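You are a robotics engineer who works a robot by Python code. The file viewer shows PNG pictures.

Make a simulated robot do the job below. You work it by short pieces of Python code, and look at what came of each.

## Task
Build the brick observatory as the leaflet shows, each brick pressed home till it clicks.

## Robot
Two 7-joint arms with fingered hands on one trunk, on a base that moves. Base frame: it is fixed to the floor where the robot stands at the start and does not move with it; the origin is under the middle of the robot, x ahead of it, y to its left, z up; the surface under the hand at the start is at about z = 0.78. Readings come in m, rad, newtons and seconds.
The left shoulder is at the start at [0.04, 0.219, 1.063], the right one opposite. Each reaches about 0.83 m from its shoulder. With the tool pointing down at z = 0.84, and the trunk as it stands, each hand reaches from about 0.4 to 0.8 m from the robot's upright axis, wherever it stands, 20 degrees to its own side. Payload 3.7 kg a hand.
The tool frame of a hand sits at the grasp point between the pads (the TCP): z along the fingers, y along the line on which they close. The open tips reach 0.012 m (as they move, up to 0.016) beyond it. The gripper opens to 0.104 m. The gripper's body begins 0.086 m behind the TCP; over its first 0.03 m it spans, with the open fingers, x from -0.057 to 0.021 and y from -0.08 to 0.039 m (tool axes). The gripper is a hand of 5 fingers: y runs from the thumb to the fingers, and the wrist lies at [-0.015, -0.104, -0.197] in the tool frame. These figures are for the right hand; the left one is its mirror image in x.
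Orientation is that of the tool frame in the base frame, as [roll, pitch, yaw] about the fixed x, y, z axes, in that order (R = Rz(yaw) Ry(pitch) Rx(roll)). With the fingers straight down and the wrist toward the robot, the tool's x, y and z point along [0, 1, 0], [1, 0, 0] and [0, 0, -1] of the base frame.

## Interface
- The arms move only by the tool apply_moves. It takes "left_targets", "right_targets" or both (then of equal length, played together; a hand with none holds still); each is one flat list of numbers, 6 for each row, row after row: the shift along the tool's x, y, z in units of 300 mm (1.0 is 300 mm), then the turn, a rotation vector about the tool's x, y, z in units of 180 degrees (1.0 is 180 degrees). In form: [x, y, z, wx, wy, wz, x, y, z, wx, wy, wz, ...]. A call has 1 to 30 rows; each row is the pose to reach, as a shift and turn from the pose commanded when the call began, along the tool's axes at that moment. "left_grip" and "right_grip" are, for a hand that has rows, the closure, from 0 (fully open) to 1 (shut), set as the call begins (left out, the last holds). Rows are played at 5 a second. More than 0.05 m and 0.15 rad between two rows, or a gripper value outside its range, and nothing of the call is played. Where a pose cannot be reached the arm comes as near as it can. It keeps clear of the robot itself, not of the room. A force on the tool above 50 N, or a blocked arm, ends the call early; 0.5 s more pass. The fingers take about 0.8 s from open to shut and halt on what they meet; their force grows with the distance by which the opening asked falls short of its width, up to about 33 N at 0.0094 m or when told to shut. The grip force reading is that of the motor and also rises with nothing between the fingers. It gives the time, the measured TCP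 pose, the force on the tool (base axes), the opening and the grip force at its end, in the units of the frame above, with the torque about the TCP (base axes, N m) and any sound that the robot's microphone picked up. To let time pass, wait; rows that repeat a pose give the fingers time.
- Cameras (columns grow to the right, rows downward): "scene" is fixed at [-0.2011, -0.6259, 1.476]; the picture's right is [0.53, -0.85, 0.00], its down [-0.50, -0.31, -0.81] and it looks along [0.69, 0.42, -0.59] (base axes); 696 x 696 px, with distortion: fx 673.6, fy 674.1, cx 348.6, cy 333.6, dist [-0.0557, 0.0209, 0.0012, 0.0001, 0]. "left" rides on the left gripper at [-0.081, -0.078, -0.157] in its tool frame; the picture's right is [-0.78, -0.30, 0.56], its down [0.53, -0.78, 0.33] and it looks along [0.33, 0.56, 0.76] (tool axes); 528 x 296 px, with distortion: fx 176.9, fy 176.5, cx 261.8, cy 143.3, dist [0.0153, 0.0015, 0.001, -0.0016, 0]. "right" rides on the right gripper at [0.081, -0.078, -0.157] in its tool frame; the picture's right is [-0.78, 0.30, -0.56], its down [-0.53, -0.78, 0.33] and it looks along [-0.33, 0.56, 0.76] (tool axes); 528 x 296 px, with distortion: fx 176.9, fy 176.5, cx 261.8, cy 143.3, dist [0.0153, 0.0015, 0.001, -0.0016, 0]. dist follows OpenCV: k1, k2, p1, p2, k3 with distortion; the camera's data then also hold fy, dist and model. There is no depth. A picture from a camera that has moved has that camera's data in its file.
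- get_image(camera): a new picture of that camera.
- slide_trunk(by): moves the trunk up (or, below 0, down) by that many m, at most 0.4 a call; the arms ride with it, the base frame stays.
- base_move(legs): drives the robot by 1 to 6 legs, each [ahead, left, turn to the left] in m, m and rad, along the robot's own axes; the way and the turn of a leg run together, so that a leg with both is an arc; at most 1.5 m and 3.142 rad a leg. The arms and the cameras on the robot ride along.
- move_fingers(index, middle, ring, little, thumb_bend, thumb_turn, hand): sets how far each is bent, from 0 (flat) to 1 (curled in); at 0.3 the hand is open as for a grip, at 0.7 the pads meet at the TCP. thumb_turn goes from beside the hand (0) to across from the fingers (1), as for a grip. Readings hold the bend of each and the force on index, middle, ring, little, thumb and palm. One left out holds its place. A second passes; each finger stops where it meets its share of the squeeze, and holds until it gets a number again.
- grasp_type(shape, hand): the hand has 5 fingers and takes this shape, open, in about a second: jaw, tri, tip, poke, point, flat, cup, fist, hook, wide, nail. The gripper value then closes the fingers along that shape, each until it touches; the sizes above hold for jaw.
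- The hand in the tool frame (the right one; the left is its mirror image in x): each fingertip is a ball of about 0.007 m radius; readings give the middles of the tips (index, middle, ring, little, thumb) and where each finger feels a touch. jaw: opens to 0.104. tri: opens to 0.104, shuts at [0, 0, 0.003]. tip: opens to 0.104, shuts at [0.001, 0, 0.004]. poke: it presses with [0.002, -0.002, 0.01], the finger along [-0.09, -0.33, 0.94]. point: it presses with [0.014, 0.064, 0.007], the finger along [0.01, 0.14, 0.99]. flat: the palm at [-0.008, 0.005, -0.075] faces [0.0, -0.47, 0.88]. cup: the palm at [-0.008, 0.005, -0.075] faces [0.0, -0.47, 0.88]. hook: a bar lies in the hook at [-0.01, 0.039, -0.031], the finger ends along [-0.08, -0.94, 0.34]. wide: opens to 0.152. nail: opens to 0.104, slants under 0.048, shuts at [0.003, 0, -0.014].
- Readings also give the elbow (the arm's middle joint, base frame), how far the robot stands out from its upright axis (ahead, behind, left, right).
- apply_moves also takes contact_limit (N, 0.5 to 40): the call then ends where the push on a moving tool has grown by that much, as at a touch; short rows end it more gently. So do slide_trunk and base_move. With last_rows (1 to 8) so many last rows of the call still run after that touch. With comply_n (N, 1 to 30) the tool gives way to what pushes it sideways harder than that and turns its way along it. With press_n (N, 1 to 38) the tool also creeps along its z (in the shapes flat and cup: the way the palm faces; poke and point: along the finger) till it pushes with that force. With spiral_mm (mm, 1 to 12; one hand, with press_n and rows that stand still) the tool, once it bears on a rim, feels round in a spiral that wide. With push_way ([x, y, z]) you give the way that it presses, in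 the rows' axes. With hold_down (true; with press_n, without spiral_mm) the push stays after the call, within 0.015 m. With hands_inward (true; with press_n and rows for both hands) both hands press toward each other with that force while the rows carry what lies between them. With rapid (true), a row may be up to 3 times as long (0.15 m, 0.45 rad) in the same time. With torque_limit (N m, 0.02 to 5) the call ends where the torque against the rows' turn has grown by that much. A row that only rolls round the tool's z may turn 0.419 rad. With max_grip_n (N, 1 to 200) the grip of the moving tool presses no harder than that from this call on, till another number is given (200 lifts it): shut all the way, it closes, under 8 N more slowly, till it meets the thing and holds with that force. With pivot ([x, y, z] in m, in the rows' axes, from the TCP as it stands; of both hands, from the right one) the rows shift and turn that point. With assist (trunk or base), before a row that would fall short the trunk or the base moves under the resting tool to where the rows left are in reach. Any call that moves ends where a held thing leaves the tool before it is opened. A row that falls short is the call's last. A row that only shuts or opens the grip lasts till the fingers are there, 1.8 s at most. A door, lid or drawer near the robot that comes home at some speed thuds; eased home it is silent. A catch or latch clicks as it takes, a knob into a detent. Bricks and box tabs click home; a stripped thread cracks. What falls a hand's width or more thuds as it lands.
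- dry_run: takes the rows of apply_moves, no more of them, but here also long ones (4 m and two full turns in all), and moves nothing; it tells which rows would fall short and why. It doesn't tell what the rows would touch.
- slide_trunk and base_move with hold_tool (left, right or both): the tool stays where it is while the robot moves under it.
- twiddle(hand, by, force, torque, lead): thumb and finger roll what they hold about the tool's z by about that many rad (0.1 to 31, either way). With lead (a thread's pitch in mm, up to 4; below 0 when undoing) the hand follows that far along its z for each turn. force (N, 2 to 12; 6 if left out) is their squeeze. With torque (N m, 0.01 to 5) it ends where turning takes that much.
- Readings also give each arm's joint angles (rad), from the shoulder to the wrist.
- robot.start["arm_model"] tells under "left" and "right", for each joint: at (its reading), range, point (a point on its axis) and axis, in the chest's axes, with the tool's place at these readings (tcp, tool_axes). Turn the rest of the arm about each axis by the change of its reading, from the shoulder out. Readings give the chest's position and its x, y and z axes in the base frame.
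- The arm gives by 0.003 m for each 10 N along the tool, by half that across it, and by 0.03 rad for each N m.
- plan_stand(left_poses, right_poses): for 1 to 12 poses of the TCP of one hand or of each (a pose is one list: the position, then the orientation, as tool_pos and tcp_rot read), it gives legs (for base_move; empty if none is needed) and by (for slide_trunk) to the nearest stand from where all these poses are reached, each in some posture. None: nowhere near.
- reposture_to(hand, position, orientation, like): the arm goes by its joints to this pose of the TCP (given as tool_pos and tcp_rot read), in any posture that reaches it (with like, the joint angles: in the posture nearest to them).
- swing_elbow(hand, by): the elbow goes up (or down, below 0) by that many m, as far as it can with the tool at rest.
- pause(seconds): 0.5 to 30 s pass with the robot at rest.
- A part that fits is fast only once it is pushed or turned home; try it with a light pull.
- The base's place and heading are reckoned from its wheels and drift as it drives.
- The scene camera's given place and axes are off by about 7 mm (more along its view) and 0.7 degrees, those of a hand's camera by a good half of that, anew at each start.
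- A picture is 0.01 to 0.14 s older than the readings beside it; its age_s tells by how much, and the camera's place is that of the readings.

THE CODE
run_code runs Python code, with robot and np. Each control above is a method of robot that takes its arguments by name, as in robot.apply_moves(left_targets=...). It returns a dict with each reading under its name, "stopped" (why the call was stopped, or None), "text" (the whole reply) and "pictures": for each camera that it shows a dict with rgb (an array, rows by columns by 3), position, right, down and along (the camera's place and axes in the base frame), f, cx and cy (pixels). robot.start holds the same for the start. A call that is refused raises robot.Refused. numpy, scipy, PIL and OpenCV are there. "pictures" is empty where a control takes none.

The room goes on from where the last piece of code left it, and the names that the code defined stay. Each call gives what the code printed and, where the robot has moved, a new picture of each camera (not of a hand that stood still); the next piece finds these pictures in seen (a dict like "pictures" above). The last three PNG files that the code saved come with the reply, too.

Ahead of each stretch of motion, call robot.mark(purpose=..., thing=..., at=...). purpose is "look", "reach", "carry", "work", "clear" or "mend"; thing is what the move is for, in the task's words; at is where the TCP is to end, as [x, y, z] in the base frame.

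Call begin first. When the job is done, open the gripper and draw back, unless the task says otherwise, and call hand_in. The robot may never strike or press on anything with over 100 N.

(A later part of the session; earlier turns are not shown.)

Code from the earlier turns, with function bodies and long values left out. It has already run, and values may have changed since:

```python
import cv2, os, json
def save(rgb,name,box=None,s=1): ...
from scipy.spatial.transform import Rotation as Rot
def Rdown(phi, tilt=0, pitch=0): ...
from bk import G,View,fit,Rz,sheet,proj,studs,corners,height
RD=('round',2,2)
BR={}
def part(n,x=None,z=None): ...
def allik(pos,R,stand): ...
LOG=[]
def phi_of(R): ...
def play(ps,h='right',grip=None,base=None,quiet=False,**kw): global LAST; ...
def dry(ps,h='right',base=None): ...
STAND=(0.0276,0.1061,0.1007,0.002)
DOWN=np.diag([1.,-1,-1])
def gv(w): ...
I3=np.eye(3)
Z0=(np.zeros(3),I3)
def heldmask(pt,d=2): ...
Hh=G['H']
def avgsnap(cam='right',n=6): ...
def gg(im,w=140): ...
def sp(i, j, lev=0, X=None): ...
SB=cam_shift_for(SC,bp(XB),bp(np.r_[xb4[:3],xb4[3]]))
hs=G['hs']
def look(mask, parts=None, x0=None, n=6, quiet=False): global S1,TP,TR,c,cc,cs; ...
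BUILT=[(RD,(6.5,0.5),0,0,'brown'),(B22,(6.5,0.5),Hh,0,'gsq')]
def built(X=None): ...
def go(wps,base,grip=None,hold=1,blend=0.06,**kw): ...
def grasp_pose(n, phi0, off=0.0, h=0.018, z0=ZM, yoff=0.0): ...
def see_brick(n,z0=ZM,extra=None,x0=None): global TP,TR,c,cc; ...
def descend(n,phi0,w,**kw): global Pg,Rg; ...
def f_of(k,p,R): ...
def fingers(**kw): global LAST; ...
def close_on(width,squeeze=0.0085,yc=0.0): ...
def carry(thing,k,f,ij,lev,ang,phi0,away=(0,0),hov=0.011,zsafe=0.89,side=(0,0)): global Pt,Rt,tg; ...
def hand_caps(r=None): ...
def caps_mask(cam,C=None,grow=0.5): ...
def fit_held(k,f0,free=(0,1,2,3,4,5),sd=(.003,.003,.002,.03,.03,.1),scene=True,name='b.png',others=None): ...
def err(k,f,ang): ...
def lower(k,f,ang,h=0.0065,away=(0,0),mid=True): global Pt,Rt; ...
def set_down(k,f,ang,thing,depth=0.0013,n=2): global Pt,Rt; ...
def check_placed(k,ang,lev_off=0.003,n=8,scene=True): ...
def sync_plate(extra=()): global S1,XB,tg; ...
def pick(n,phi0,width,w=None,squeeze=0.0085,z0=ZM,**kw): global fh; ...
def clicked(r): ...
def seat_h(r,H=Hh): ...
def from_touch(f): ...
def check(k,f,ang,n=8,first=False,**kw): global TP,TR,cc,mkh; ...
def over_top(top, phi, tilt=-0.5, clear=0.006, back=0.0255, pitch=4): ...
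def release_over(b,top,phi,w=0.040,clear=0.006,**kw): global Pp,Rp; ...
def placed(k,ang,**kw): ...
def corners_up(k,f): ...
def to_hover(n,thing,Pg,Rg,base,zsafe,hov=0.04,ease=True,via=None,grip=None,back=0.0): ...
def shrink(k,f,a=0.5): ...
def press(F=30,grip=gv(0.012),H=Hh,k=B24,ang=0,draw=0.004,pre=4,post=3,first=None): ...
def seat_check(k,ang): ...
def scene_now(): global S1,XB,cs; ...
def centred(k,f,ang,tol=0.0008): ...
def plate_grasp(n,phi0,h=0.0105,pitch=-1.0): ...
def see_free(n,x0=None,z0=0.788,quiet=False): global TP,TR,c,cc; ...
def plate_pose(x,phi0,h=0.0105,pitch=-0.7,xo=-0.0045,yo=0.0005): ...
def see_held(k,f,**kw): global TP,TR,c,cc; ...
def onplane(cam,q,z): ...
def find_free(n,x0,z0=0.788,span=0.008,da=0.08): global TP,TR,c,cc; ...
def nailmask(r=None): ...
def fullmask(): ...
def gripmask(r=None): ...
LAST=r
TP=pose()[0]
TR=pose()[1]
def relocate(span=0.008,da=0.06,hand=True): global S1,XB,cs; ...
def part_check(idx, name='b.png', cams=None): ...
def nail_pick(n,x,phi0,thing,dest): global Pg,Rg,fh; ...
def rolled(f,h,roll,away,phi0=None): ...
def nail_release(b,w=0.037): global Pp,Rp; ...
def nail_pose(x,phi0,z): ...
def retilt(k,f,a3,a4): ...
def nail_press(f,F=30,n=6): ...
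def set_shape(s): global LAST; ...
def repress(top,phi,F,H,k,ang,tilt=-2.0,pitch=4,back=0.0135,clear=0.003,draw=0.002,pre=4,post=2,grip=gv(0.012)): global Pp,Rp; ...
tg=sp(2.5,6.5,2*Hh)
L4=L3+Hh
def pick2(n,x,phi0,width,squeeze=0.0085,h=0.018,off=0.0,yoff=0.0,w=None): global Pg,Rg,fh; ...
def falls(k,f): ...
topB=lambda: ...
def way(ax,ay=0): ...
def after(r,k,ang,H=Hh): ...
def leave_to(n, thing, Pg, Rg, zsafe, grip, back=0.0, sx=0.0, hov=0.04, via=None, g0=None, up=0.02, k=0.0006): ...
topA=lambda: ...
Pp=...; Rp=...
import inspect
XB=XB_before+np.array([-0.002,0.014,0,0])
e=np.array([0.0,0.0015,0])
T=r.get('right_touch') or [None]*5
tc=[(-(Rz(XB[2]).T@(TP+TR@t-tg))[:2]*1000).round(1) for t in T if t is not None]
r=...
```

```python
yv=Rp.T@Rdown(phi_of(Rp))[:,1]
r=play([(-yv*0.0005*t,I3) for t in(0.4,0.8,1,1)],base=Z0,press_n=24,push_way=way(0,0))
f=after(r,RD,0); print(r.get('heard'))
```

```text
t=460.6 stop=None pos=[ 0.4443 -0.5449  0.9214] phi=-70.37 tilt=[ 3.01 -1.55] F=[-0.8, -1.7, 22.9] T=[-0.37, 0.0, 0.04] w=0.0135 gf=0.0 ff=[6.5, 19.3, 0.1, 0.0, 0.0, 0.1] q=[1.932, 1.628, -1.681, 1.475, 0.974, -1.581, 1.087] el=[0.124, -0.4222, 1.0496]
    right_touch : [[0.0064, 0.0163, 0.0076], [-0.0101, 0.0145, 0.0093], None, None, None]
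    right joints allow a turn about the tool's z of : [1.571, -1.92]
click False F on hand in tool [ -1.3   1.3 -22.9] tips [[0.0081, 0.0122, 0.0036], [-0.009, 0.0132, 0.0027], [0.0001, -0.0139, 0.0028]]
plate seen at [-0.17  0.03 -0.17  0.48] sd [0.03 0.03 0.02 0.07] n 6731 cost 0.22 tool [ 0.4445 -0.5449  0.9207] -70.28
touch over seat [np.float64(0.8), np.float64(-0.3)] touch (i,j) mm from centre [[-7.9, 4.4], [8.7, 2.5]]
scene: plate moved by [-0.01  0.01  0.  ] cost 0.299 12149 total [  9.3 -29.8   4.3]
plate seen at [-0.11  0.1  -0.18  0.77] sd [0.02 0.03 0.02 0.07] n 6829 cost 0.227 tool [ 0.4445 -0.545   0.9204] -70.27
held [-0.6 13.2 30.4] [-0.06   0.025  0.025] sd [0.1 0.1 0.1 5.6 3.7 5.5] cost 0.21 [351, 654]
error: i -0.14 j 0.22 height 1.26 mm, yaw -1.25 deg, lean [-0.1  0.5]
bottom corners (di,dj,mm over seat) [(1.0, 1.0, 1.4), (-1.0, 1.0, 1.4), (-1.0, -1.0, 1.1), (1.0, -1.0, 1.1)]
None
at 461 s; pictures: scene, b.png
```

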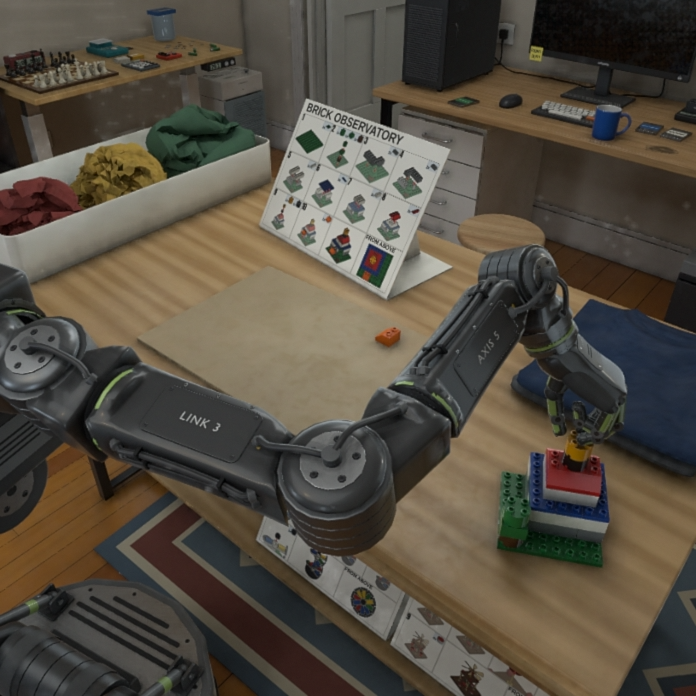

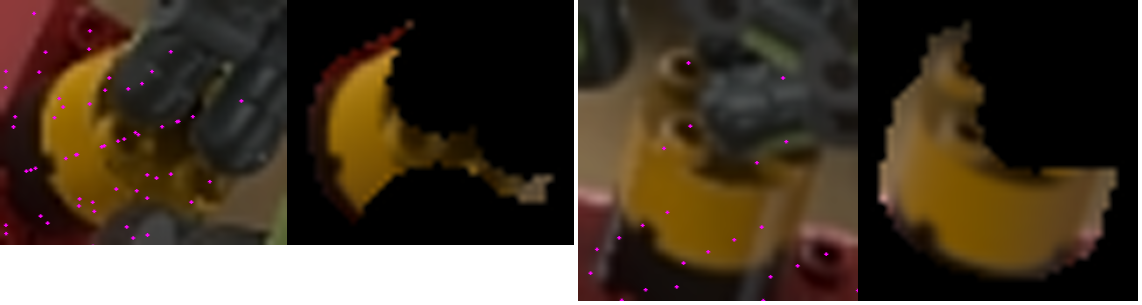

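```python
BUILT.append((RD,(2.5,4.5),L4+2*Hh,0,'gold'))
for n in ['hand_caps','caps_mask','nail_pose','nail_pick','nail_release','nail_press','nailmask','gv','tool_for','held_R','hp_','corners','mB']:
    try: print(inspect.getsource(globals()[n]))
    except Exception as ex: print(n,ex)
for l in LOG:
    if l.get('right_shape') not in('tri',None) : print(l['time'],l['right_shape'],l['right_grip_width'],l['right_bend'],l['right_wrist_force'],[l['right_finger forces'][i] for i in(0,1,4)],l['right_fingertips'][0],l['right_fingertips'][1],l['right_fingertips'][4],l.get('heard'))
```

```text
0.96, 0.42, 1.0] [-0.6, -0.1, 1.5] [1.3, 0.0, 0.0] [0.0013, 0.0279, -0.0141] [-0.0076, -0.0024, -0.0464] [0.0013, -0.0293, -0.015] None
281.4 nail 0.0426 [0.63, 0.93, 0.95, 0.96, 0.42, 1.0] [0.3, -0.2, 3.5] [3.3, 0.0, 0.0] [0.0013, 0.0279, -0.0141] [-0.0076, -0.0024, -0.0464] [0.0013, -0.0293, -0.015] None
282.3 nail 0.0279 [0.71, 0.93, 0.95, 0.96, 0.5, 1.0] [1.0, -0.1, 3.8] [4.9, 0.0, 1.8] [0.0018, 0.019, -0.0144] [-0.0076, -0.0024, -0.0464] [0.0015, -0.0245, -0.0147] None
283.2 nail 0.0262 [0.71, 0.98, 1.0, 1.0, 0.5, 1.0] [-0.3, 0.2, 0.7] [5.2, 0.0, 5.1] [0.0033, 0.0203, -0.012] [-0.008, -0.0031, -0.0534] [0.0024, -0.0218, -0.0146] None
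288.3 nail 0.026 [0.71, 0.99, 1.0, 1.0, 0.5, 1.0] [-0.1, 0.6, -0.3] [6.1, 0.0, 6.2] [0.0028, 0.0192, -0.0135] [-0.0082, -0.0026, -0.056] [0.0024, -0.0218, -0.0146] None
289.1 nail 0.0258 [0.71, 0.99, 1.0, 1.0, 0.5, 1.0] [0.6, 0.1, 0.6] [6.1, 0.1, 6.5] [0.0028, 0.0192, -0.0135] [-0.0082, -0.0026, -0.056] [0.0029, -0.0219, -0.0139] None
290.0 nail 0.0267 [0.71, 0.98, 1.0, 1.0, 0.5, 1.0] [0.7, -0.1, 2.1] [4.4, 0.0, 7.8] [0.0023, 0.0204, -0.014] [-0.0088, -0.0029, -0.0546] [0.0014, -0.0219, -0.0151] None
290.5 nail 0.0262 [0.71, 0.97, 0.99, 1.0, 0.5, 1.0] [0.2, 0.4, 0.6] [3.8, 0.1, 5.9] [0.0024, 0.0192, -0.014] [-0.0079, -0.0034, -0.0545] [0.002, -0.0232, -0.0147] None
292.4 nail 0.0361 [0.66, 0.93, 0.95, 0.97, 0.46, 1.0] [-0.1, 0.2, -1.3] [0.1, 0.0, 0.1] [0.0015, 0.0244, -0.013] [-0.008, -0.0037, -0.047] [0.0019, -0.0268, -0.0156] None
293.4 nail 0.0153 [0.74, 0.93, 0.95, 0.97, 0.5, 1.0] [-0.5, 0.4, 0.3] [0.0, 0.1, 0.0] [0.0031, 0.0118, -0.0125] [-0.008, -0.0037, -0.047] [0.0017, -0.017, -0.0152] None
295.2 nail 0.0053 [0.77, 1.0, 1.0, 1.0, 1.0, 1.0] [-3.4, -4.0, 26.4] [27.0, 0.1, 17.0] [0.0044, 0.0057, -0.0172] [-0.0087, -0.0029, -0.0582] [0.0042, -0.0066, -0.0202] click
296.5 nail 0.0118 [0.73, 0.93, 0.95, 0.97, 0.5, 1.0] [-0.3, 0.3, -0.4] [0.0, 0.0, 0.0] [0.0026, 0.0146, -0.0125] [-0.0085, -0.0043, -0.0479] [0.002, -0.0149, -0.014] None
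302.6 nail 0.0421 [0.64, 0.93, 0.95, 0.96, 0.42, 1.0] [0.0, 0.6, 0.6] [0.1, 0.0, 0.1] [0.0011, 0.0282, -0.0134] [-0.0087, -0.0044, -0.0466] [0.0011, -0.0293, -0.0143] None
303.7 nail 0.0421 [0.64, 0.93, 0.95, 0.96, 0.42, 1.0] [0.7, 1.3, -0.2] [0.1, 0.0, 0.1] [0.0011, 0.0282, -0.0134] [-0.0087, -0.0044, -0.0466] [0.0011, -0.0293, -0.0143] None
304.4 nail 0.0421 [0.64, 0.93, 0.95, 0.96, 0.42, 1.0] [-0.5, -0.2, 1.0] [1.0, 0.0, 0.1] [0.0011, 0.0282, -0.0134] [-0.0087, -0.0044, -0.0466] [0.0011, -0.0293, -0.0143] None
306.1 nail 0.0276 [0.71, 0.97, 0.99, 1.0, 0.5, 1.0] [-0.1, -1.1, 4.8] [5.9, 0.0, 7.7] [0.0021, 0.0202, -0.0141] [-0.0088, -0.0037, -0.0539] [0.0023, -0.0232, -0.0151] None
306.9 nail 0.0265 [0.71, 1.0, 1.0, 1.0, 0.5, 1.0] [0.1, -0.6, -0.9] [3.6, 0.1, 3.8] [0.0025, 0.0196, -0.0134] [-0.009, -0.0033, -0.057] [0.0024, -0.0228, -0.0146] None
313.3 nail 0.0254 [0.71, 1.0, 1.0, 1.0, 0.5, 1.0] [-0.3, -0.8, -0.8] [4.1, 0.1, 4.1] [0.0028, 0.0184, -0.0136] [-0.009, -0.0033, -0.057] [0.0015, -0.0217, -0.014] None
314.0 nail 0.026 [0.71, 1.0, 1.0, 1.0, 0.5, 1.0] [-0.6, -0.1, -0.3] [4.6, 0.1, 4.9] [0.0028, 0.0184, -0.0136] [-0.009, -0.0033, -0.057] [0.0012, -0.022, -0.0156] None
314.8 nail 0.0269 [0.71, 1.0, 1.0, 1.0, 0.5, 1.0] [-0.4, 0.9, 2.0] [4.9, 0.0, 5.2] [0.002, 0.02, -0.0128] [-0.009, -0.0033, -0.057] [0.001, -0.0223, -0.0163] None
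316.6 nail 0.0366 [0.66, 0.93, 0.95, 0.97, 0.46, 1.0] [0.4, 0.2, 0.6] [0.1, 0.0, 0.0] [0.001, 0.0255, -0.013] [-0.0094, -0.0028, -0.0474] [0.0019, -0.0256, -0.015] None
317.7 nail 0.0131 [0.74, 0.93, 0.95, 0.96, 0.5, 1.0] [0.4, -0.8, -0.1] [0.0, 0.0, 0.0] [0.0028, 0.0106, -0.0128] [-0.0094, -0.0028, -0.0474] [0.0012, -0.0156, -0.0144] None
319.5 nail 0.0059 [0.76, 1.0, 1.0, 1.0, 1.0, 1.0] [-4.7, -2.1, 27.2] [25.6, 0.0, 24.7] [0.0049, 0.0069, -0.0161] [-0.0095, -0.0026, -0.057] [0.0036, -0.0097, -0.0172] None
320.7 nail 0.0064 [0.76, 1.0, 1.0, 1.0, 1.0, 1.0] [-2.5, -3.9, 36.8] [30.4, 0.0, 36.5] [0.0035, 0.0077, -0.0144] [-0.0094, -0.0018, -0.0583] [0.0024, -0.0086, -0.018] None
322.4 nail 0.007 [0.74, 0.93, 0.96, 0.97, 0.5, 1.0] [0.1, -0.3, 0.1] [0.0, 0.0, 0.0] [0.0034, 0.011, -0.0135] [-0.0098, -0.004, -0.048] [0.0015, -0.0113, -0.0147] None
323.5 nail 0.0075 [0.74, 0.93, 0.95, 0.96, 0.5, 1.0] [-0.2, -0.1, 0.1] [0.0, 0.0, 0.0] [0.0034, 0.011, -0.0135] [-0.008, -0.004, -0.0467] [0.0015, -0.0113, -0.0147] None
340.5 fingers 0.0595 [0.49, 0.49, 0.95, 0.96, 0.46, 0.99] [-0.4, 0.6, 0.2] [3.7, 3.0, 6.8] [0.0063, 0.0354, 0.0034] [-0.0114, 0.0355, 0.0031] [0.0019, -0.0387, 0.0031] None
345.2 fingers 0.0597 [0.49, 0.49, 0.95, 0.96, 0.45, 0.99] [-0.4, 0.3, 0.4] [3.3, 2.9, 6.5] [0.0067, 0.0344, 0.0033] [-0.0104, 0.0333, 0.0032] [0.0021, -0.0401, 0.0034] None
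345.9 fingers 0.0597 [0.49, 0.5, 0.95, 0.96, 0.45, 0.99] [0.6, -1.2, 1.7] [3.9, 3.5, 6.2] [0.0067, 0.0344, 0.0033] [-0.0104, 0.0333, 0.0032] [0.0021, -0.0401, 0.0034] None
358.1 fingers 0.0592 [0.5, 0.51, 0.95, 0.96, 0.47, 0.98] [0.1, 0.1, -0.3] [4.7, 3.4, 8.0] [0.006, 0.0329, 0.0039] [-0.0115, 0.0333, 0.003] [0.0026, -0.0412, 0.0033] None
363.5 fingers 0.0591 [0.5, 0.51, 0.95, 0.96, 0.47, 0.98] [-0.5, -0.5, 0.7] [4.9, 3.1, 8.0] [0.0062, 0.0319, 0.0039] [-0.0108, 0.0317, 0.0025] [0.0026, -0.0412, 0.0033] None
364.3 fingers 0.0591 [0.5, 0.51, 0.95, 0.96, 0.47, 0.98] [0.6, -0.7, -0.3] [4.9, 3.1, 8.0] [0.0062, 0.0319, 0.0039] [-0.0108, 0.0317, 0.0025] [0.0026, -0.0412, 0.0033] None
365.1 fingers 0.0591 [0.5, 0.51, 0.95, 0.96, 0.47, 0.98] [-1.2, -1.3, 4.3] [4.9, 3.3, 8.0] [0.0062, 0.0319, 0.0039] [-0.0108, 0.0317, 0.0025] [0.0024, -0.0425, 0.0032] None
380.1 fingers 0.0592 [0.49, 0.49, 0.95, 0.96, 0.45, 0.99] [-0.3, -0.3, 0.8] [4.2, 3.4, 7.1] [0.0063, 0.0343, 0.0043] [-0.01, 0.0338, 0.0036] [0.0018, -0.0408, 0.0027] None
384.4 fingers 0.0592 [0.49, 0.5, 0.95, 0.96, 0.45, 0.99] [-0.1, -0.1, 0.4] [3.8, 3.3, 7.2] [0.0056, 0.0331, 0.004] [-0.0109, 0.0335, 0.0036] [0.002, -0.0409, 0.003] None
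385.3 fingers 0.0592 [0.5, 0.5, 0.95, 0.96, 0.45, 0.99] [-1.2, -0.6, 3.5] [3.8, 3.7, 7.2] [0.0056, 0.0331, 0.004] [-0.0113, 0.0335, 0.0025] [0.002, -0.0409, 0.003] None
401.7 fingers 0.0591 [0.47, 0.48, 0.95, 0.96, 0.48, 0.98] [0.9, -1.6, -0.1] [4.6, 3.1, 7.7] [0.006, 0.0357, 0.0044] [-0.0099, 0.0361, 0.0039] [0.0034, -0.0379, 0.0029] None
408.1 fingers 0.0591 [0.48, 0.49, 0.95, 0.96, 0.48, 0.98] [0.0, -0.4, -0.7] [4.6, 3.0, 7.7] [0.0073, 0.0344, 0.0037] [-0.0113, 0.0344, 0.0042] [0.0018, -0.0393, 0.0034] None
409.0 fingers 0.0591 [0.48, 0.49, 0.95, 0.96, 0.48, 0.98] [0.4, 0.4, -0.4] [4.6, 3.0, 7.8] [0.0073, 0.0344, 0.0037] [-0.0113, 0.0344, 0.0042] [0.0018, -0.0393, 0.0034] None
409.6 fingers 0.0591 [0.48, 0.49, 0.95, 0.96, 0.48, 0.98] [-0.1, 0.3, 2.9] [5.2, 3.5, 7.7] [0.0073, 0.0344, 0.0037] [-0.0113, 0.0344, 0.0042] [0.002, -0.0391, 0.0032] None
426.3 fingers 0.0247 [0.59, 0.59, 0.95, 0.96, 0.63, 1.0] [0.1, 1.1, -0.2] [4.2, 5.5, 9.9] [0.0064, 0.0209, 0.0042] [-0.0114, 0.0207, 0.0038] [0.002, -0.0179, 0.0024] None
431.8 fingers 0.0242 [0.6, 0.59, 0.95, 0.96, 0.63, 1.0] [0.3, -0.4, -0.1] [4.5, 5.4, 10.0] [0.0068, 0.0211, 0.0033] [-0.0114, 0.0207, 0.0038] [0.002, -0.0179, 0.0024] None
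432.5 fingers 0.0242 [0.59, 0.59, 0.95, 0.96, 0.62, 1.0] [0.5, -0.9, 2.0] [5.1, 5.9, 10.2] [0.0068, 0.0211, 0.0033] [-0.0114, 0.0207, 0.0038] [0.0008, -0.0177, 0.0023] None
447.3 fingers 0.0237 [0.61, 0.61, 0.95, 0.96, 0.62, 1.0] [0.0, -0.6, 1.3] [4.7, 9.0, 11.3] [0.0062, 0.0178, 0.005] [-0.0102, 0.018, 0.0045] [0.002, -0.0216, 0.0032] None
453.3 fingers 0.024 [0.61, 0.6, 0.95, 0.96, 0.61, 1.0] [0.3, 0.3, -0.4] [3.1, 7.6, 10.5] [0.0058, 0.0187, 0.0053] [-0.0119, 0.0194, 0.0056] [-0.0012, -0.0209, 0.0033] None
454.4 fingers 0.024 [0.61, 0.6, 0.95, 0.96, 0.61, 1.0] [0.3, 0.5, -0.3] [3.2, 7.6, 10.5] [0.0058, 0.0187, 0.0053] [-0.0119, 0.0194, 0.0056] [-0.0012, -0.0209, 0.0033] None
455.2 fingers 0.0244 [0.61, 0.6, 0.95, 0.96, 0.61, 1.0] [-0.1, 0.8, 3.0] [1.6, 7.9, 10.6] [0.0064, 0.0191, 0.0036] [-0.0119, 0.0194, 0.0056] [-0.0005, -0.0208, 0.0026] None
at 461 s; pictures: none, as the robot has not moved
```

```python
cs=avgsnap('scene',12); im=np.clip(cs['rgb'],0,255).astype(np.uint8)
x0,y0,S=520,330,7
big=cv2.resize(gg(im,200)[y0:y0+140,x0:x0+130],None,fx=S,fy=S,interpolation=cv2.INTER_CUBIC)
for i,t in enumerate(LAST['right_fingertips']):
    u=proj(SB,np.array([TP+TR@np.array(t)]))[0]; cv2.circle(big,(int((u[0]-x0+.5)*S),int((u[1]-y0+.5)*S)),4,(255,0,255),-1)
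save(big,'a.png'); print(LAST['right_fingertips'])
```

```text
[[0.0081, 0.0122, 0.0036], [-0.009, 0.0132, 0.0027], [-0.0244, -0.0071, -0.0552], [-0.0363, -0.0087, -0.0622], [0.0001, -0.0139, 0.0028]]
at 461 s; pictures: a.png
```

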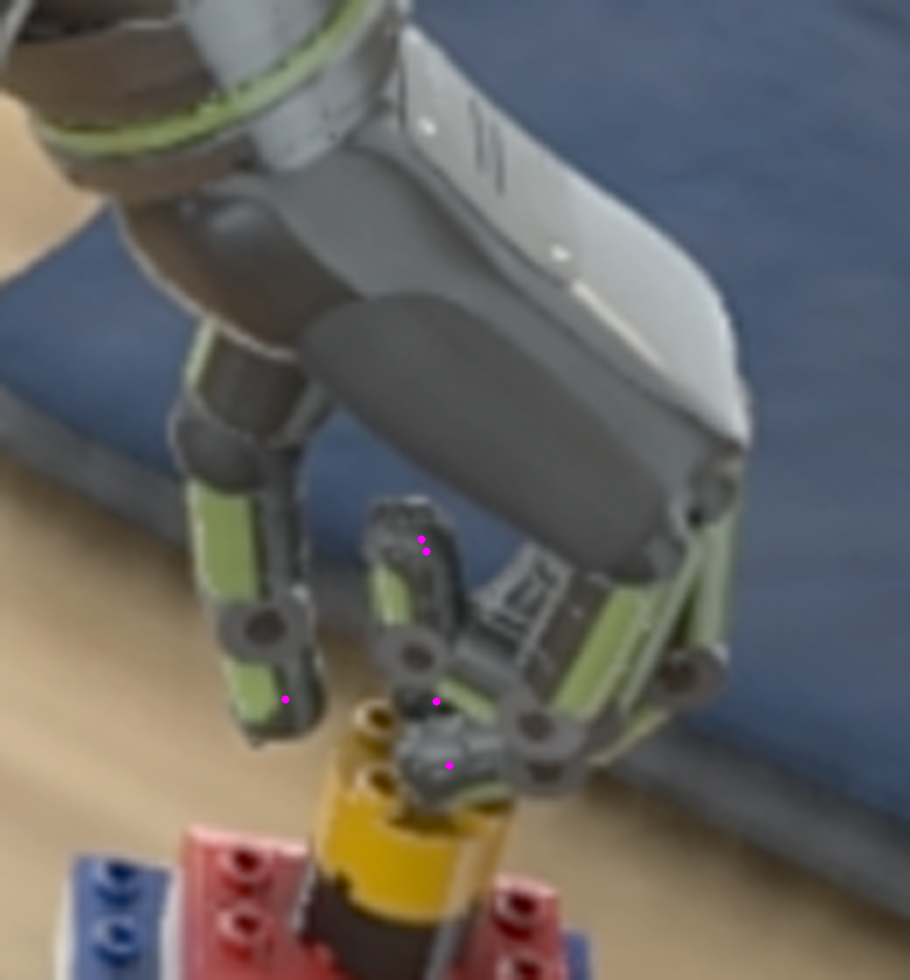

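```python
def bpx(u,v,xt):
    px_=np.array([u/S+x0-.5,v/S+y0-.5])
    from scipy.optimize import least_squares
    return least_squares(lambda q:proj(SB,np.array([TP+TR@[xt,q[0],q[1]]]))[0]-px_,[0,-0.04],x_scale=0.01).x.round(4)
for nm,u,v,xt in[('little DIP',418,655,-0.046),('little PIP',535,725,-0.049),('little MCP',712,490,-0.052),('ring PIP',545,770,-0.035),('thumb IP',262,628,-0.008),('thumb MCP',222,440,-0.008),('mid PIP',680,675,-0.018),('little tip',412,535,-0.037)]: print(nm,xt,bpx(u,v,xt))
def tipcaps(w):
    yi=w/2+0.007; C={}
    t=np.array([0.001,-yi,0.003]); C['thumb']=[(t,.0075),(t+[0,-.006,-.02],.0095),(np.array([0,-yi*0.6-.022,-.05]),.014),(np.array([-.004,-.055,-.09]),.024)]
    t=np.array([0.001,yi,0.004]); C['index']=[(t,.0075),(t+[.001,.016,-.008],.0085),(np.array([0.004,yi*0.4+.044,-.036]),.0095),(np.array([0.008,.028,-.088]),.012)]
    C['middle']=[(np.array([-.008,-.003,-.047]),.008),(np.array([-.009,.004,-.030]),.009),(np.array([-.011,.032,-.034]),.0095),(np.array([-.011,.028,-.088]),.012)]
    C['ring']=[(np.array([-.026,-.006,-.055]),.008),(np.array([-.027,.002,-.036]),.009),(np.array([-.028,.028,-.036]),.0095),(np.array([-.028,.028,-.088]),.012)]
    C['little']=[(np.array([-.037,-.008,-.061]),.008),(np.array([-.04,-.002,-.042]),.009),(np.array([-.043,.022,-.042]),.0095),(np.array([-.046,.022,-.085]),.012)]
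    for x_ in(0.0,-0.034): C['palm%d'%(x_*1000)]=[(np.array([x_,.012,-.1]),.024),(np.array([x_*0.6-.006,-.06,-.15]),.03),(np.array([-.015,-.104,-.197]),.045)]
    C['cam']=[(np.array([.081,-.078,-.165]),.028),(np.array([.04,-.075,-.2]),.012)]
    return C
def dist_built(P):
    best=np.full(len(P),9.); who=np.array(['-']*len(P),dtype=object)
    for k,p,R,n in built()[1:]:
        q=(P-p)@R; a,b_=k[1]*G['p']/2,k[2]*G['p']/2; H=height(k)+(hs if n in('p1','ground','gold','black','r1','r2') else 0)
        dxy=np.maximum(np.hypot(q[:,0],q[:,1])-a,0) if k[0]=='round' else np.hypot(np.maximum(abs(q[:,0])-a,0),np.maximum(abs(q[:,1])-b_,0))
        d=np.hypot(dxy,np.maximum(np.maximum(q[:,2]-H,-q[:,2]),0)); m=d<best; best[m]=d[m]; who[m]=n
    return best,who
def clear_of(P,R,C):
    out={}
    for nm,ch in C.items():
        pts=[];rr=[]
        for (a,ra),(b_,rb) in zip(ch[:-1],ch[1:]):
            for t in np.linspace(0,1,12): pts.append(P+R@(a+(b_-a)*t)); rr.append(ra+(rb-ra)*t)
        d,who=dist_built(np.array(pts)); d=d-np.array(rr); i=d.argmin(); out[nm]=(round(d[i]*1000,1),who[i])
    return out
def shp(s,h,i=0.0): return sp(2.5,0.5,h)+Rz(XB[2])@[-i,-s,0]
phiO=np.degrees(XB[2])
print('sign',Rdown(phiO,tilt=-25)[:,2],'j dir',Rz(XB[2])@[0,-1,0])
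for tl in(15,20,25,30,35):
    for pt in(0,):
        R=Rdown(phiO,tilt=-tl,pitch=pt)
        print(tl,pt,'pinch',clear_of(shp(0.003,0.0125+0.002)-R@[0.001,0,0.004],R,tipcaps(0.0316)))
        print('    open',clear_of(shp(0.003,0.0125+0.004)-R@[0.001,0,0.004],R,tipcaps(0.042)))
        print('    press',clear_of(shp(0.002,0.029)-R@[0.001,0,0.004],R,tipcaps(0.001)))
```

```text
little DIP -0.046 [-0.0074 -0.0493]
little PIP -0.049 [ 0.0123 -0.0423]
little MCP -0.052 [ 0.0239 -0.0954]
ring PIP -0.035 [ 0.0203 -0.022 ]
thumb IP -0.008 [-0.023  -0.0181]
thumb MCP -0.008 [-0.0382 -0.0551]
mid PIP -0.018 [ 0.0403 -0.0326]
little tip -0.037 [-0.0119 -0.0654]
sign [ 0.1418 -0.3981 -0.9063] j dir [ 0.3356 -0.942   0.    ]
15 0 pinch {'thumb': (np.float64(0.4), 'ground'), 'index': (np.float64(5.3), 'gA'), 'middle': (np.float64(2.8), 'p1'), 'ring': (np.float64(1.4), 'w4b'), 'little': (np.float64(-10.0), 'r2'), 'palm0': (np.float64(37.8), 'r2'), 'palm-34': (np.float64(14.8), 'gold'), 'cam': (np.float64(113.0), 'ground')}
    open {'thumb': (np.float64(-2.1), 'ground'), 'index': (np.float64(5.3), 'gA'), 'middle': (np.float64(3.5), 'p1'), 'ring': (np.float64(1.4), 'w4b'), 'little': (np.float64(-10.0), 'r2'), 'palm0': (np.float64(38.7), 'r2'), 'palm-34': (np.float64(14.8), 'gold'), 'cam': (np.float64(114.3), 'ground')}
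    press {'thumb': (np.float64(7.6), 'p1'), 'index': (np.float64(7.2), 'w6b'), 'middle': (np.float64(11.6), 'p1'), 'ring': (np.float64(2.4), 'r2'), 'little': (np.float64(-9.5), 'r2'), 'palm0': (np.float64(46.5), 'r2'), 'palm-34': (np.float64(18.3), 'gold'), 'cam': (np.float64(123.9), 'ground')}
20 0 pinch {'thumb': (np.float64(1.5), 'ground'), 'index': (np.float64(5.3), 'gA'), 'middle': (np.float64(6.0), 'p1'), 'ring': (np.float64(4.2), 'p1'), 'little': (np.float64(-6.5), 'r2'), 'palm0': (np.float64(44.5), 'r2'), 'palm-34': (np.float64(24.2), 'gold'), 'cam': (np.float64(115.0), 'ground')}
    open {'thumb': (np.float64(-0.7), 'ground'), 'index': (np.float64(5.3), 'gA'), 'middle': (np.float64(6.4), 'p1'), 'ring': (np.float64(5.5), 'r2'), 'little': (np.float64(-6.5), 'r2'), 'palm0': (np.float64(45.3), 'r2'), 'palm-34': (np.float64(24.2), 'gold'), 'cam': (np.float64(116.2), 'ground')}
    press {'thumb': (np.float64(8.2), 'p1'), 'index': (np.float64(7.5), 'w6b'), 'middle': (np.float64(13.7), 'p1'), 'ring': (np.float64(6.5), 'r2'), 'little': (np.float64(-5.4), 'r2'), 'palm0': (np.float64(52.1), 'r2'), 'palm-34': (np.float64(27.3), 'gold'), 'cam': (np.float64(124.8), 'ground')}
25 0 pinch {'thumb': (np.float64(3.1), 'ground'), 'index': (np.float64(5.3), 'gA'), 'middle': (np.float64(9.1), 'p1'), 'ring': (np.float64(5.6), 'p1'), 'little': (np.float64(-1.4), 'r2'), 'palm0': (np.float64(51.2), 'r2'), 'palm-34': (np.float64(31.3), 'r2'), 'cam': (np.float64(117.5), 'ground')}
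    open {'thumb': (np.float64(1.2), 'ground'), 'index': (np.float64(5.3), 'gA'), 'middle': (np.float64(9.4), 'p1'), 'ring': (np.float64(7.5), 'p1'), 'little': (np.float64(-1.4), 'r2'), 'palm0': (np.float64(51.8), 'r2'), 'palm-34': (np.float64(32.7), 'r2'), 'cam': (np.float64(118.5), 'ground')}
    press {'thumb': (np.float64(8.6), 'p1'), 'index': (np.float64(7.7), 'w6b'), 'middle': (np.float64(15.7), 'p1'), 'ring': (np.float64(10.7), 'r2'), 'little': (np.float64(0.1), 'r2'), 'palm0': (np.float64(57.7), 'r2'), 'palm-34': (np.float64(36.2), 'gold'), 'cam': (np.float64(126.1), 'ground')}
30 0 pinch {'thumb': (np.float64(5.2), 'ground'), 'index': (np.float64(5.3), 'gA'), 'middle': (np.float64(12.1), 'p1'), 'ring': (np.float64(7.6), 'p1'), 'little': (np.float64(4.0), 'r2'), 'palm0': (np.float64(57.9), 'r2'), 'palm-34': (np.float64(37.7), 'r2'), 'cam': (np.float64(120.4), 'ground')}
    open {'thumb': (np.float64(2.2), 'gsq'), 'index': (np.float64(5.3), 'gA'), 'middle': (np.float64(12.3), 'p1'), 'ring': (np.float64(9.4), 'p1'), 'little': (np.float64(4.0), 'r2'), 'palm0': (np.float64(58.4), 'r2'), 'palm-34': (np.float64(38.9), 'r2'), 'cam': (np.float64(121.2), 'ground')}
    press {'thumb': (np.float64(8.8), 'p1'), 'index': (np.float64(7.8), 'w6b'), 'middle': (np.float64(17.8), 'p1'), 'ring': (np.float64(15.0), 'r2'), 'little': (np.float64(5.7), 'r2'), 'palm0': (np.float64(63.3), 'r2'), 'palm-34': (np.float64(45.0), 'gold'), 'cam': (np.float64(127.7), 'ground')}
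35 0 pinch {'thumb': (np.float64(5.2), 'gsq'), 'index': (np.float64(5.3), 'gA'), 'middle': (np.float64(15.1), 'p1'), 'ring': (np.float64(10.1), 'p1'), 'little': (np.float64(9.4), 'r2'), 'palm0': (np.float64(59.3), 'ground'), 'palm-34': (np.float64(44.4), 'r2'), 'cam': (np.float64(123.6), 'ground')}
    open {'thumb': (np.float64(1.8), 'gsq'), 'index': (np.float64(5.3), 'gA'), 'middle': (np.float64(15.2), 'p1'), 'ring': (np.float64(11.8), 'p1'), 'little': (np.float64(9.4), 'r2'), 'palm0': (np.float64(60.6), 'ground'), 'palm-34': (np.float64(45.4), 'r2'), 'cam': (np.float64(124.2), 'ground')}
    press {'thumb': (np.float64(9.0), 'p1'), 'index': (np.float64(8.0), 'w6b'), 'middle': (np.float64(19.9), 'p1'), 'ring': (np.float64(19.3), 'r2'), 'little': (np.float64(11.2), 'r2'), 'palm0': (np.float64(68.9), 'r2'), 'palm-34': (np.float64(53.3), 'r2'), 'cam': (np.float64(129.5), 'ground')}
at 461 s; pictures: none, as the robot has not moved
```

```python
def f_of(k,p,R):
    Rr=TR.T@R@DOWN.T; z=Rr[:,2]; ax=np.cross([0,0,1.],z); n=np.linalg.norm(ax); rv=ax/n*np.arctan2(n,z[2]) if n>1e-9 else np.zeros(3)
    Tw=Rot.from_rotvec(rv).as_matrix().T@Rr
    return np.r_[TR.T@(p-TP),rv[:2],np.arctan2(Tw[1,0],Tw[0,0])]
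_tc=tipcaps
def tipcaps2(w):
    C=_tc(w); yi=w/2+0.007; t=np.array([0.001,-yi,0.003])
    C['thumb']=[(t,.0075),(np.array([0,-yi*0.8-.012,-.018]),.0085),(np.array([0,-yi*0.45-.032,-.055]),.0115),(np.array([-.004,-.055,-.09]),.022)]
    return C
for tl in(30,35,40):
    for pt in(0,3):
        R=Rdown(phiO,tilt=-tl,pitch=pt); o=[]
        for s_,h_,w_ in((0.002,0.014,0.0316),(0.002,0.016,0.038),(0.002,0.028,0.038),(0.002,0.037,0.038),(0.006,0.029,0.001)):
            c_=clear_of(shp(s_,h_)-R@[0.001,0,0.004],R,tipcaps2(w_)); o.append([float(c_[n][0]) for n in('thumb','index','ring','little')])
        print(tl,pt,o)
TIL=35
def or_pose(x,s=0.002,h=0.012):
    Rb=Rz(x[2]); R=Rdown(np.degrees(x[2])-180,tilt=-TIL)
    return np.r_[x[:2],x[3]+h]+Rb@[0,s,0]-R@[0.001,0,0.004],R
xo=np.r_[BR['or']['x'],0.787]; Pg,Rg=or_pose(xo); print(Pg,phi_of(Rg),Rg[:,0],Rz(xo[2])@[0,-1,0])
Rt_=Rdown(phiO,tilt=-TIL); Pt_=shp(0.002,0.012)-Rt_@[0.001,0,0.004]
b0=(TP,Rp)
print(dry([(TP+[0,0,0.04],Rp),(Pg+[0,0,0.07],Rg),(Pg,Rg),(Pg+[0,0,0.08],Rg),(shp(-0.05,0.10),Rt_),(Pt_,Rt_)],base=b0))
for P_,R_ in((Pg,Rg),(Pt_,Rt_)):
    Q=allik(P_,R_,STAND); Q=Q[Q[:,5]<0]; print(len(Q),Q[Q[:,7].argmax()].round(2) if len(Q) else None)
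```

```text
30 0 [[5.1, 6.3, 7.7, 5.0], [3.9, 6.3, 9.4, 5.0], [4.7, 6.3, 15.0, 5.4], [5.8, 6.3, 15.0, 9.7], [5.2, 3.9, 11.0, 1.9]]
30 3 [[6.8, 6.3, 6.4, 5.0], [5.9, 6.3, 8.1, 5.0], [6.4, 6.3, 15.0, 5.2], [6.8, 6.3, 15.0, 8.9], [5.0, 3.9, 11.0, 1.5]]
35 0 [[4.5, 6.3, 10.4, 10.4], [3.3, 6.3, 11.9, 10.4], [6.3, 6.3, 19.3, 11.0], [6.6, 6.3, 19.3, 14.7], [5.5, 4.1, 15.3, 7.4]]
35 3 [[6.7, 6.3, 9.2, 10.4], [5.4, 6.3, 10.7, 10.4], [6.9, 6.3, 19.3, 10.7], [6.9, 6.3, 19.3, 14.0], [5.3, 4.1, 15.3, 7.0]]
40 0 [[4.4, 6.3, 13.3, 15.9], [2.9, 6.3, 14.7, 15.9], [6.9, 6.3, 23.6, 16.5], [6.9, 6.3, 23.6, 19.7], [5.7, 4.3, 19.6, 12.8]]
40 3 [[6.3, 6.3, 12.4, 15.9], [4.8, 6.3, 13.7, 15.9], [6.9, 6.3, 22.9, 16.3], [6.9, 6.3, 23.6, 19.1], [5.5, 4.3, 19.6, 12.5]]
[ 0.6443 -0.18    0.8029] -8.939987387095696 [ 0.1273  0.8092 -0.5736] [0.1554 0.9879 0.    ]
every row is in reach
74 [ 1.65  0.66 -2.    1.47  0.81 -1.41  1.06  0.57]
32 [ 1.13  1.94 -1.6   1.85  0.89 -0.35  0.03  0.63]
at 461 s; pictures: scene
```

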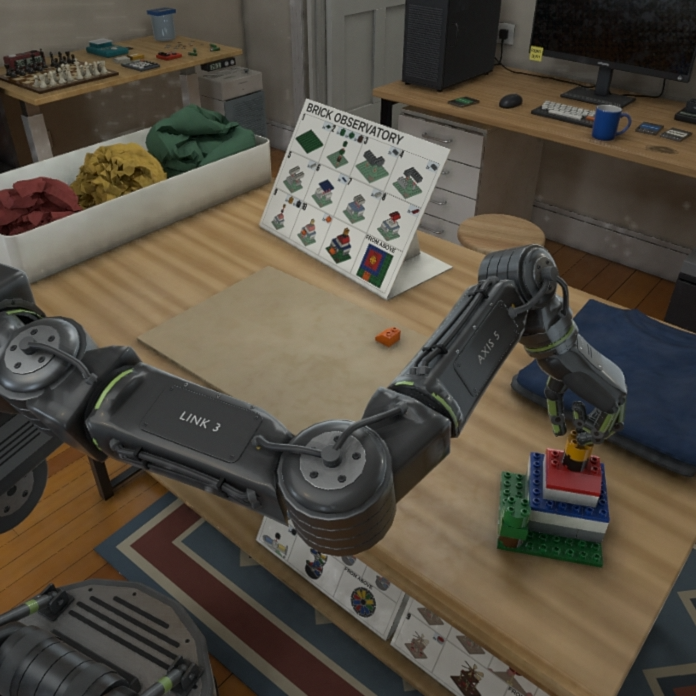

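```python
r=leave_to('or','orange slope',Pg,Rg,0.96,0.0,back=0.0015,hov=0.04,up=0.016)
if r is not None and not r['stopped']:
    r=set_shape('tip'); print(r['right_fingertips'],r['right_bend'])
    relocate(hand=False); part_check(len(built())-1); part_check(len(built())-2)
    c=avgsnap(n=6); im=np.clip(c['rgb'],0,255).astype(np.uint8).copy(); m=fullmask(); cn,_=cv2.findContours(m.astype(np.uint8),cv2.RETR_LIST,cv2.CHAIN_APPROX_NONE)
    big=cv2.resize(im,None,fx=3,fy=3,interpolation=cv2.INTER_CUBIC); cv2.drawContours(big,[k_*3+1 for k_ in cn],-1,(255,0,255),1); save(big[200:850,450:1200],'b.png')
```

```text
t=461.9 stop=None pos=[ 0.444  -0.5434  0.9373] phi=-70.48 tilt=[ 4.04 -1.89] F=[-0.6, 0.1, 1.1] T=[0.01, 0.02, 0.0] w=0.013 gf=0.1 ff=[0.0, 0.1, 0.0, 0.0, 0.0, 0.0] q=[1.948, 1.613, -1.635, 1.457, 0.981, -1.648, 1.052] el=[0.1273, -0.4217, 1.0527]
    right joints allow a turn about the tool's z of : [1.396, -1.92]
15 rows
t=465.8 stop=None pos=[ 0.6449 -0.1813  0.8451] phi=-9.10 tilt=[  0.16 -35.07] F=[-0.9, 0.6, -0.4] T=[-0.02, 0.04, -0.01] w=0.0976 gf=0.0 ff=[0.0, 0.0, 0.0, 0.0, 0.0, 0.0] q=[1.648, 0.716, -1.815, 1.515, 0.792, -1.541, 0.935] el=[0.3574, -0.2739, 1.0716]
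    right joints allow a turn about the tool's z of : [1.745, -1.92]
t=466.9 stop=None pos=[ 0.6448 -0.1811  0.8451] phi=-9.10 tilt=[  0.16 -35.07] F=[0.7, 0.5, 0.3] T=[0.02, 0.01, 0.01] w=0.0915 gf=0.1 ff=[0.0, 0.1, 0.0, 0.0, 0.0, 0.0] q=[1.648, 0.716, -1.815, 1.517, 0.792, -1.541, 0.935] el=[0.3574, -0.2739, 1.0716]
[[-0.0001, 0.0593, 0.0022], [-0.0095, -0.0023, -0.0455], [-0.0244, -0.0071, -0.0552], [-0.0363, -0.0087, -0.0622], [0.0, -0.0593, 0.0009]] [0.31, 0.92, 0.95, 0.96, 0.35, 0.98]
coarse [ 0.51    0.     -0.0027  0.    ]
scene: plate moved by [ 0.03 -0.   -0.  ] cost 0.362 13338 -> total from start [ 10.4 -31.2   3.7]
gold corners [(1.0, 1.0, 0.0), (-1.0, 1.0, 0.6), (-1.0, -1.0, 0.9), (1.0, -1.0, 0.3)] cost 0.282
black corners [(1.0, 1.0, 0.9), (-1.0, 1.0, 1.9), (-1.0, -1.0, 2.0), (1.0, -1.0, 1.0)] cost 0.206
at 473 s; pictures: scene, right, left, c.png, b.png
```

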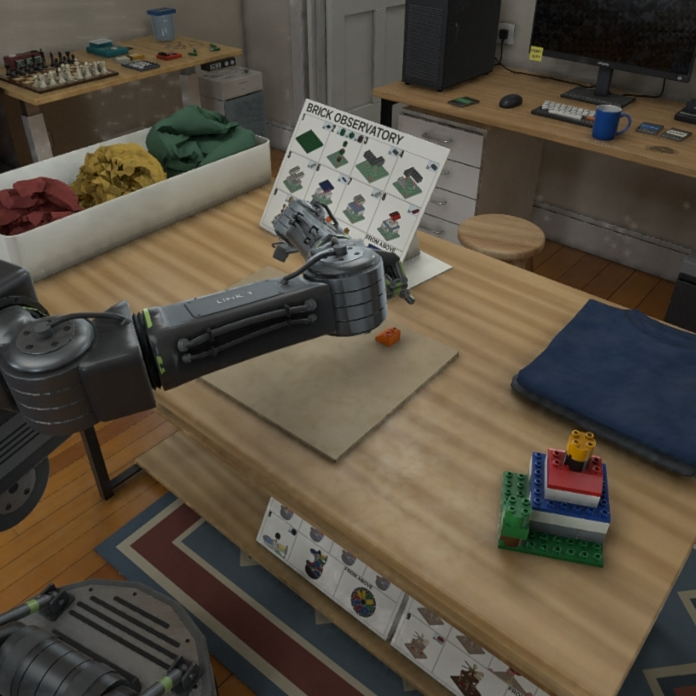

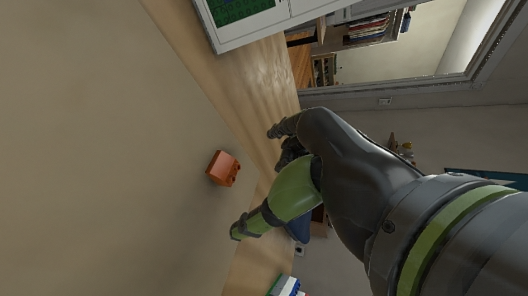

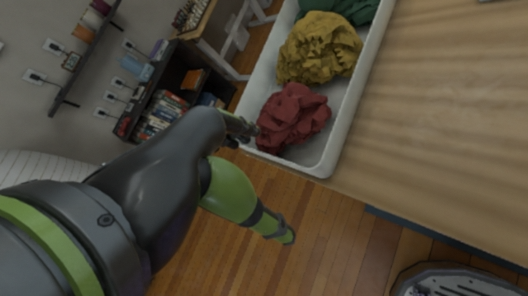

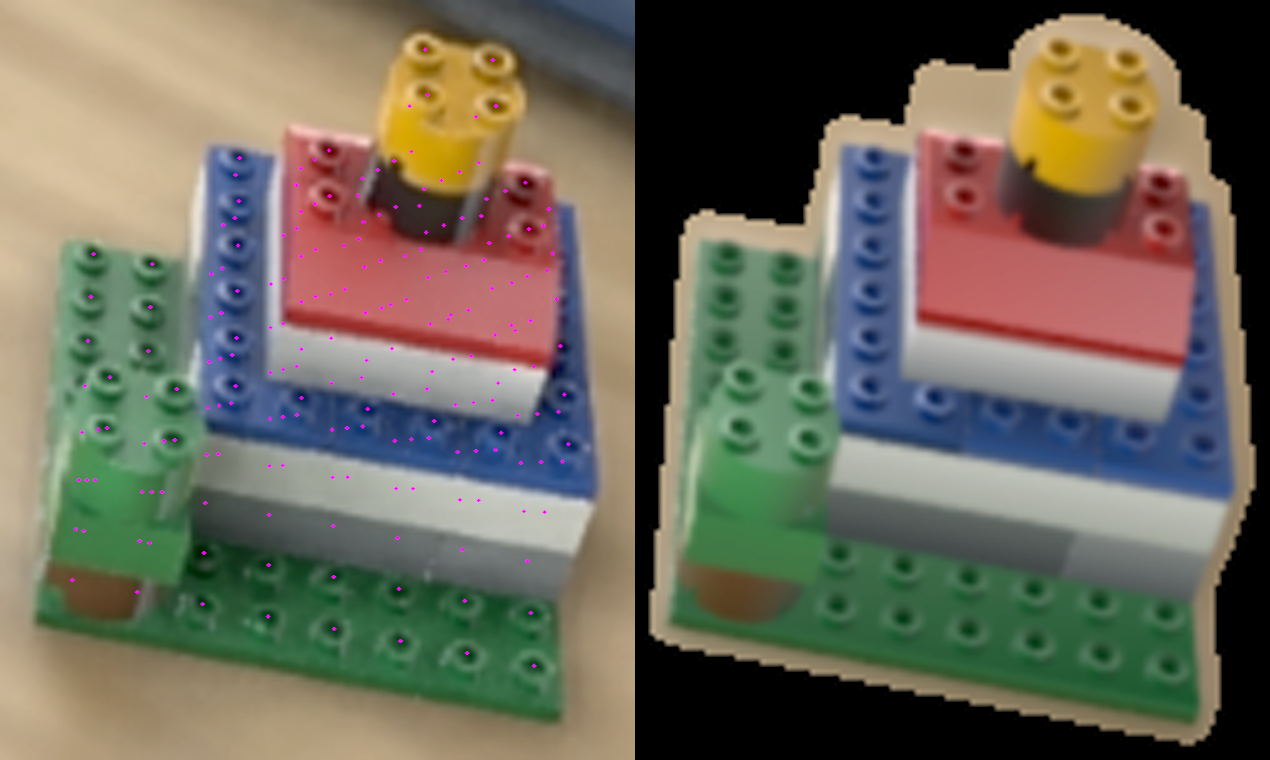

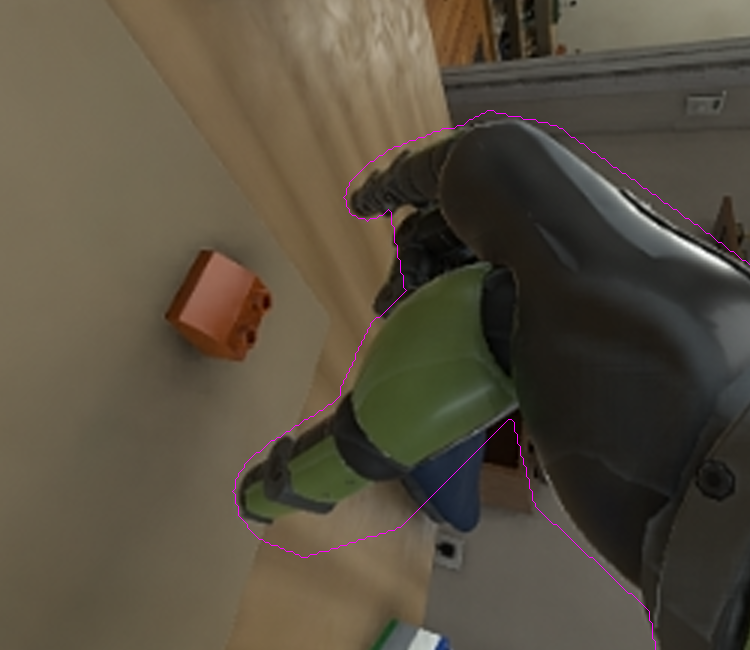

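```python
r=LAST
x=see_free('or',z0=0.787); print(x, TP, phi_of(TR)); print(c.keys() if hasattr(c,'keys') else '')
Pg,Rg=or_pose(x); print(Pg,phi_of(Rg))
```

```text
or at [ 0.6458 -0.1845  2.9723  0.7863] moved [ 1.42 -5.03 -0.76 -0.7 ] cost 0.207 n 1562 in tool [ 0.0311  0.0014  0.0502 -0.0019  0.6118 -1.5601]
[ 0.6458 -0.1845  2.9723  0.7863] [ 0.6451 -0.1809  0.8453] -9.119571807831267
dict_keys(['position', 'right', 'down', 'along', 'f', 'cx', 'cy', 'fy', 'dist', 'model', 'age_s', 'rgb', 'sig'])
[ 0.6457 -0.185   0.8021] -9.69915957116882
at 477 s; pictures: a.png
```

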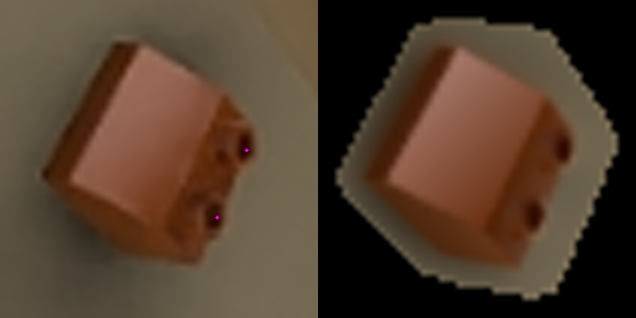

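```python
BR['or']['x']=x[:3].copy(); robot.mark(purpose='reach',thing='orange slope',at=Pg.tolist())
r=go([(Pg+[0,0,0.025],Rg),(Pg+[0,0,0.0005],Rg)],(TP,TR),blend=0.012,startslow=0.006,grip=gv(0.047))
print([r['right_fingertips'][i] for i in(0,4)],r['right_bend'])
x=see_free('or',x0=x,z0=x[3])
def in_brick(p,R):
    return [((R.T@(TP+TR@np.array(LAST['right_fingertips'][i])-p))*1000).round(1).tolist() for i in(0,4)]
print('tips in brick (along ridge, s, h)',in_brick(np.r_[x[:2],x[3]],Rz(x[2])))
```

```text
4 rows
t=478.7 stop=None pos=[ 0.6447 -0.1841  0.801 ] phi=-9.64 tilt=[  0.12 -35.01] F=[-0.2, 0.9, -1.1] T=[-0.04, -0.01, 0.02] w=0.047 gf=0.1 ff=[0.0, 0.0, 0.0, 0.0, 0.0, 0.1] q=[1.587, 0.702, -1.861, 1.482, 0.757, -1.48, 0.997] el=[0.366, -0.2715, 1.0514]
    right joints allow a turn about the tool's z of : [1.571, -1.745]
[[0.0011, 0.0305, 0.0035], [0.0001, -0.0316, 0.0027]] [0.52, 0.93, 0.95, 0.96, 0.52, 1.0]
or at [ 0.6438 -0.179   2.9741  0.7879] moved [-2.04  5.42  0.1   1.6 ] cost 0.289 n 1441 in tool [ 0.012  -0.0019  0.0082 -0.0024  0.6117 -1.5716]
tips in brick (along ridge, s, h) [[-32.5, 6.2, 10.0], [29.6, 6.5, 11.4]]
at 479 s; pictures: scene, right, a.png
```

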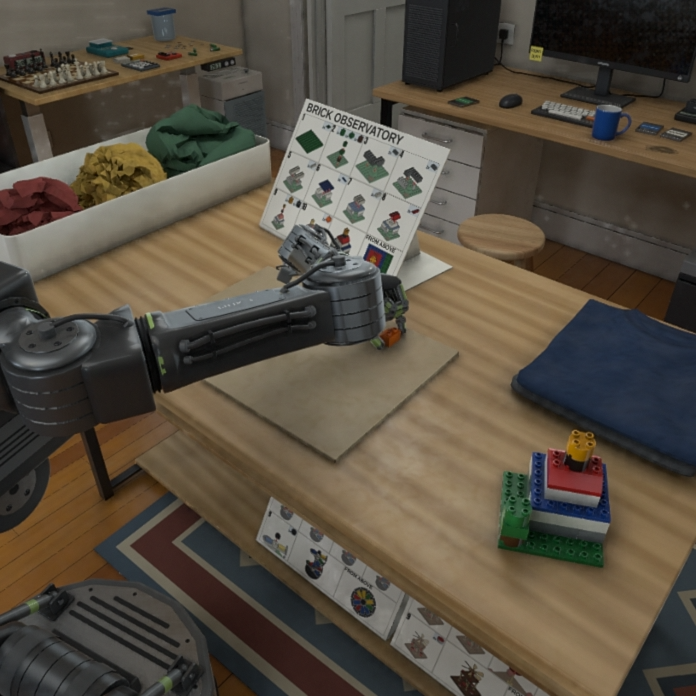

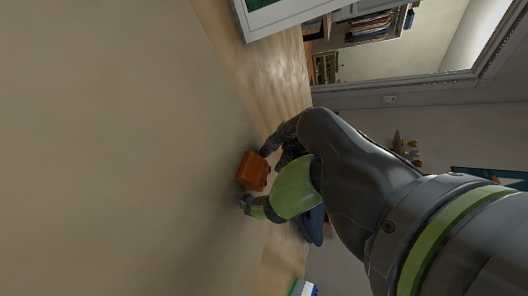

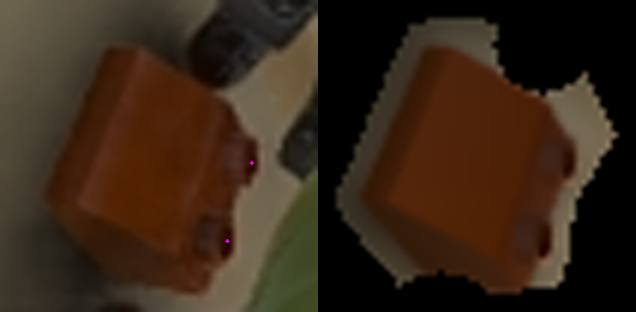

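```python
dW=Rz(x[2])@[0,-0.0018,0.0008]; e=TR.T@dW+[0,-0.0008,0]
r=play([(e,I3)]*3,base=Z0,grip=1.0,max_grip_n=7)
print([r['right_fingertips'][i] for i in(0,4)],r['right_bend'])
BR['or']['gone']=True
fh=f_of(*part('or',x[:3],x[3])[:3]); fh[:3]-=e
c=avgsnap(n=4); im=np.clip(c['rgb'],0,255).astype(np.uint8).copy(); m=fullmask(); cn,_=cv2.findContours(m.astype(np.uint8),cv2.RETR_LIST,cv2.CHAIN_APPROX_NONE)
big=cv2.resize(gg(im,170),None,fx=7,fy=7,interpolation=cv2.INTER_CUBIC); cv2.drawContours(big,[k_*7+3 for k_ in cn],-1,(255,0,255),1); save(big[110*7:230*7,215*7:335*7],'a.png')
```

```text
t=479.8 stop=None pos=[ 0.6449 -0.1832  0.8038] phi=-9.64 tilt=[  0.12 -35.01] F=[0.3, 0.6, -1.0] T=[0.0, -0.01, 0.02] w=0.0254 gf=7.1 ff=[1.6, 0.1, 0.1, 0.0, 1.5, 0.0] q=[1.59, 0.698, -1.859, 1.482, 0.759, -1.485, 0.997] el=[0.3594, -0.2742, 1.0516]
    left_mean force : [-0.03, -0.05, 0.09]
    right_mean force : [0.7, 0.29, -0.12]
    right_touch : [[0.0, 0.0157, 0.0049], None, None, None, [0.0005, -0.0154, 0.0029]]
    right joints allow a turn about the tool's z of : [1.571, -1.745]
[[-0.0008, 0.0219, 0.0043], [-0.0003, -0.0222, 0.0047]] [0.58, 0.93, 0.95, 0.96, 0.6, 1.0]
at 480 s; pictures: scene, right, a.png
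```

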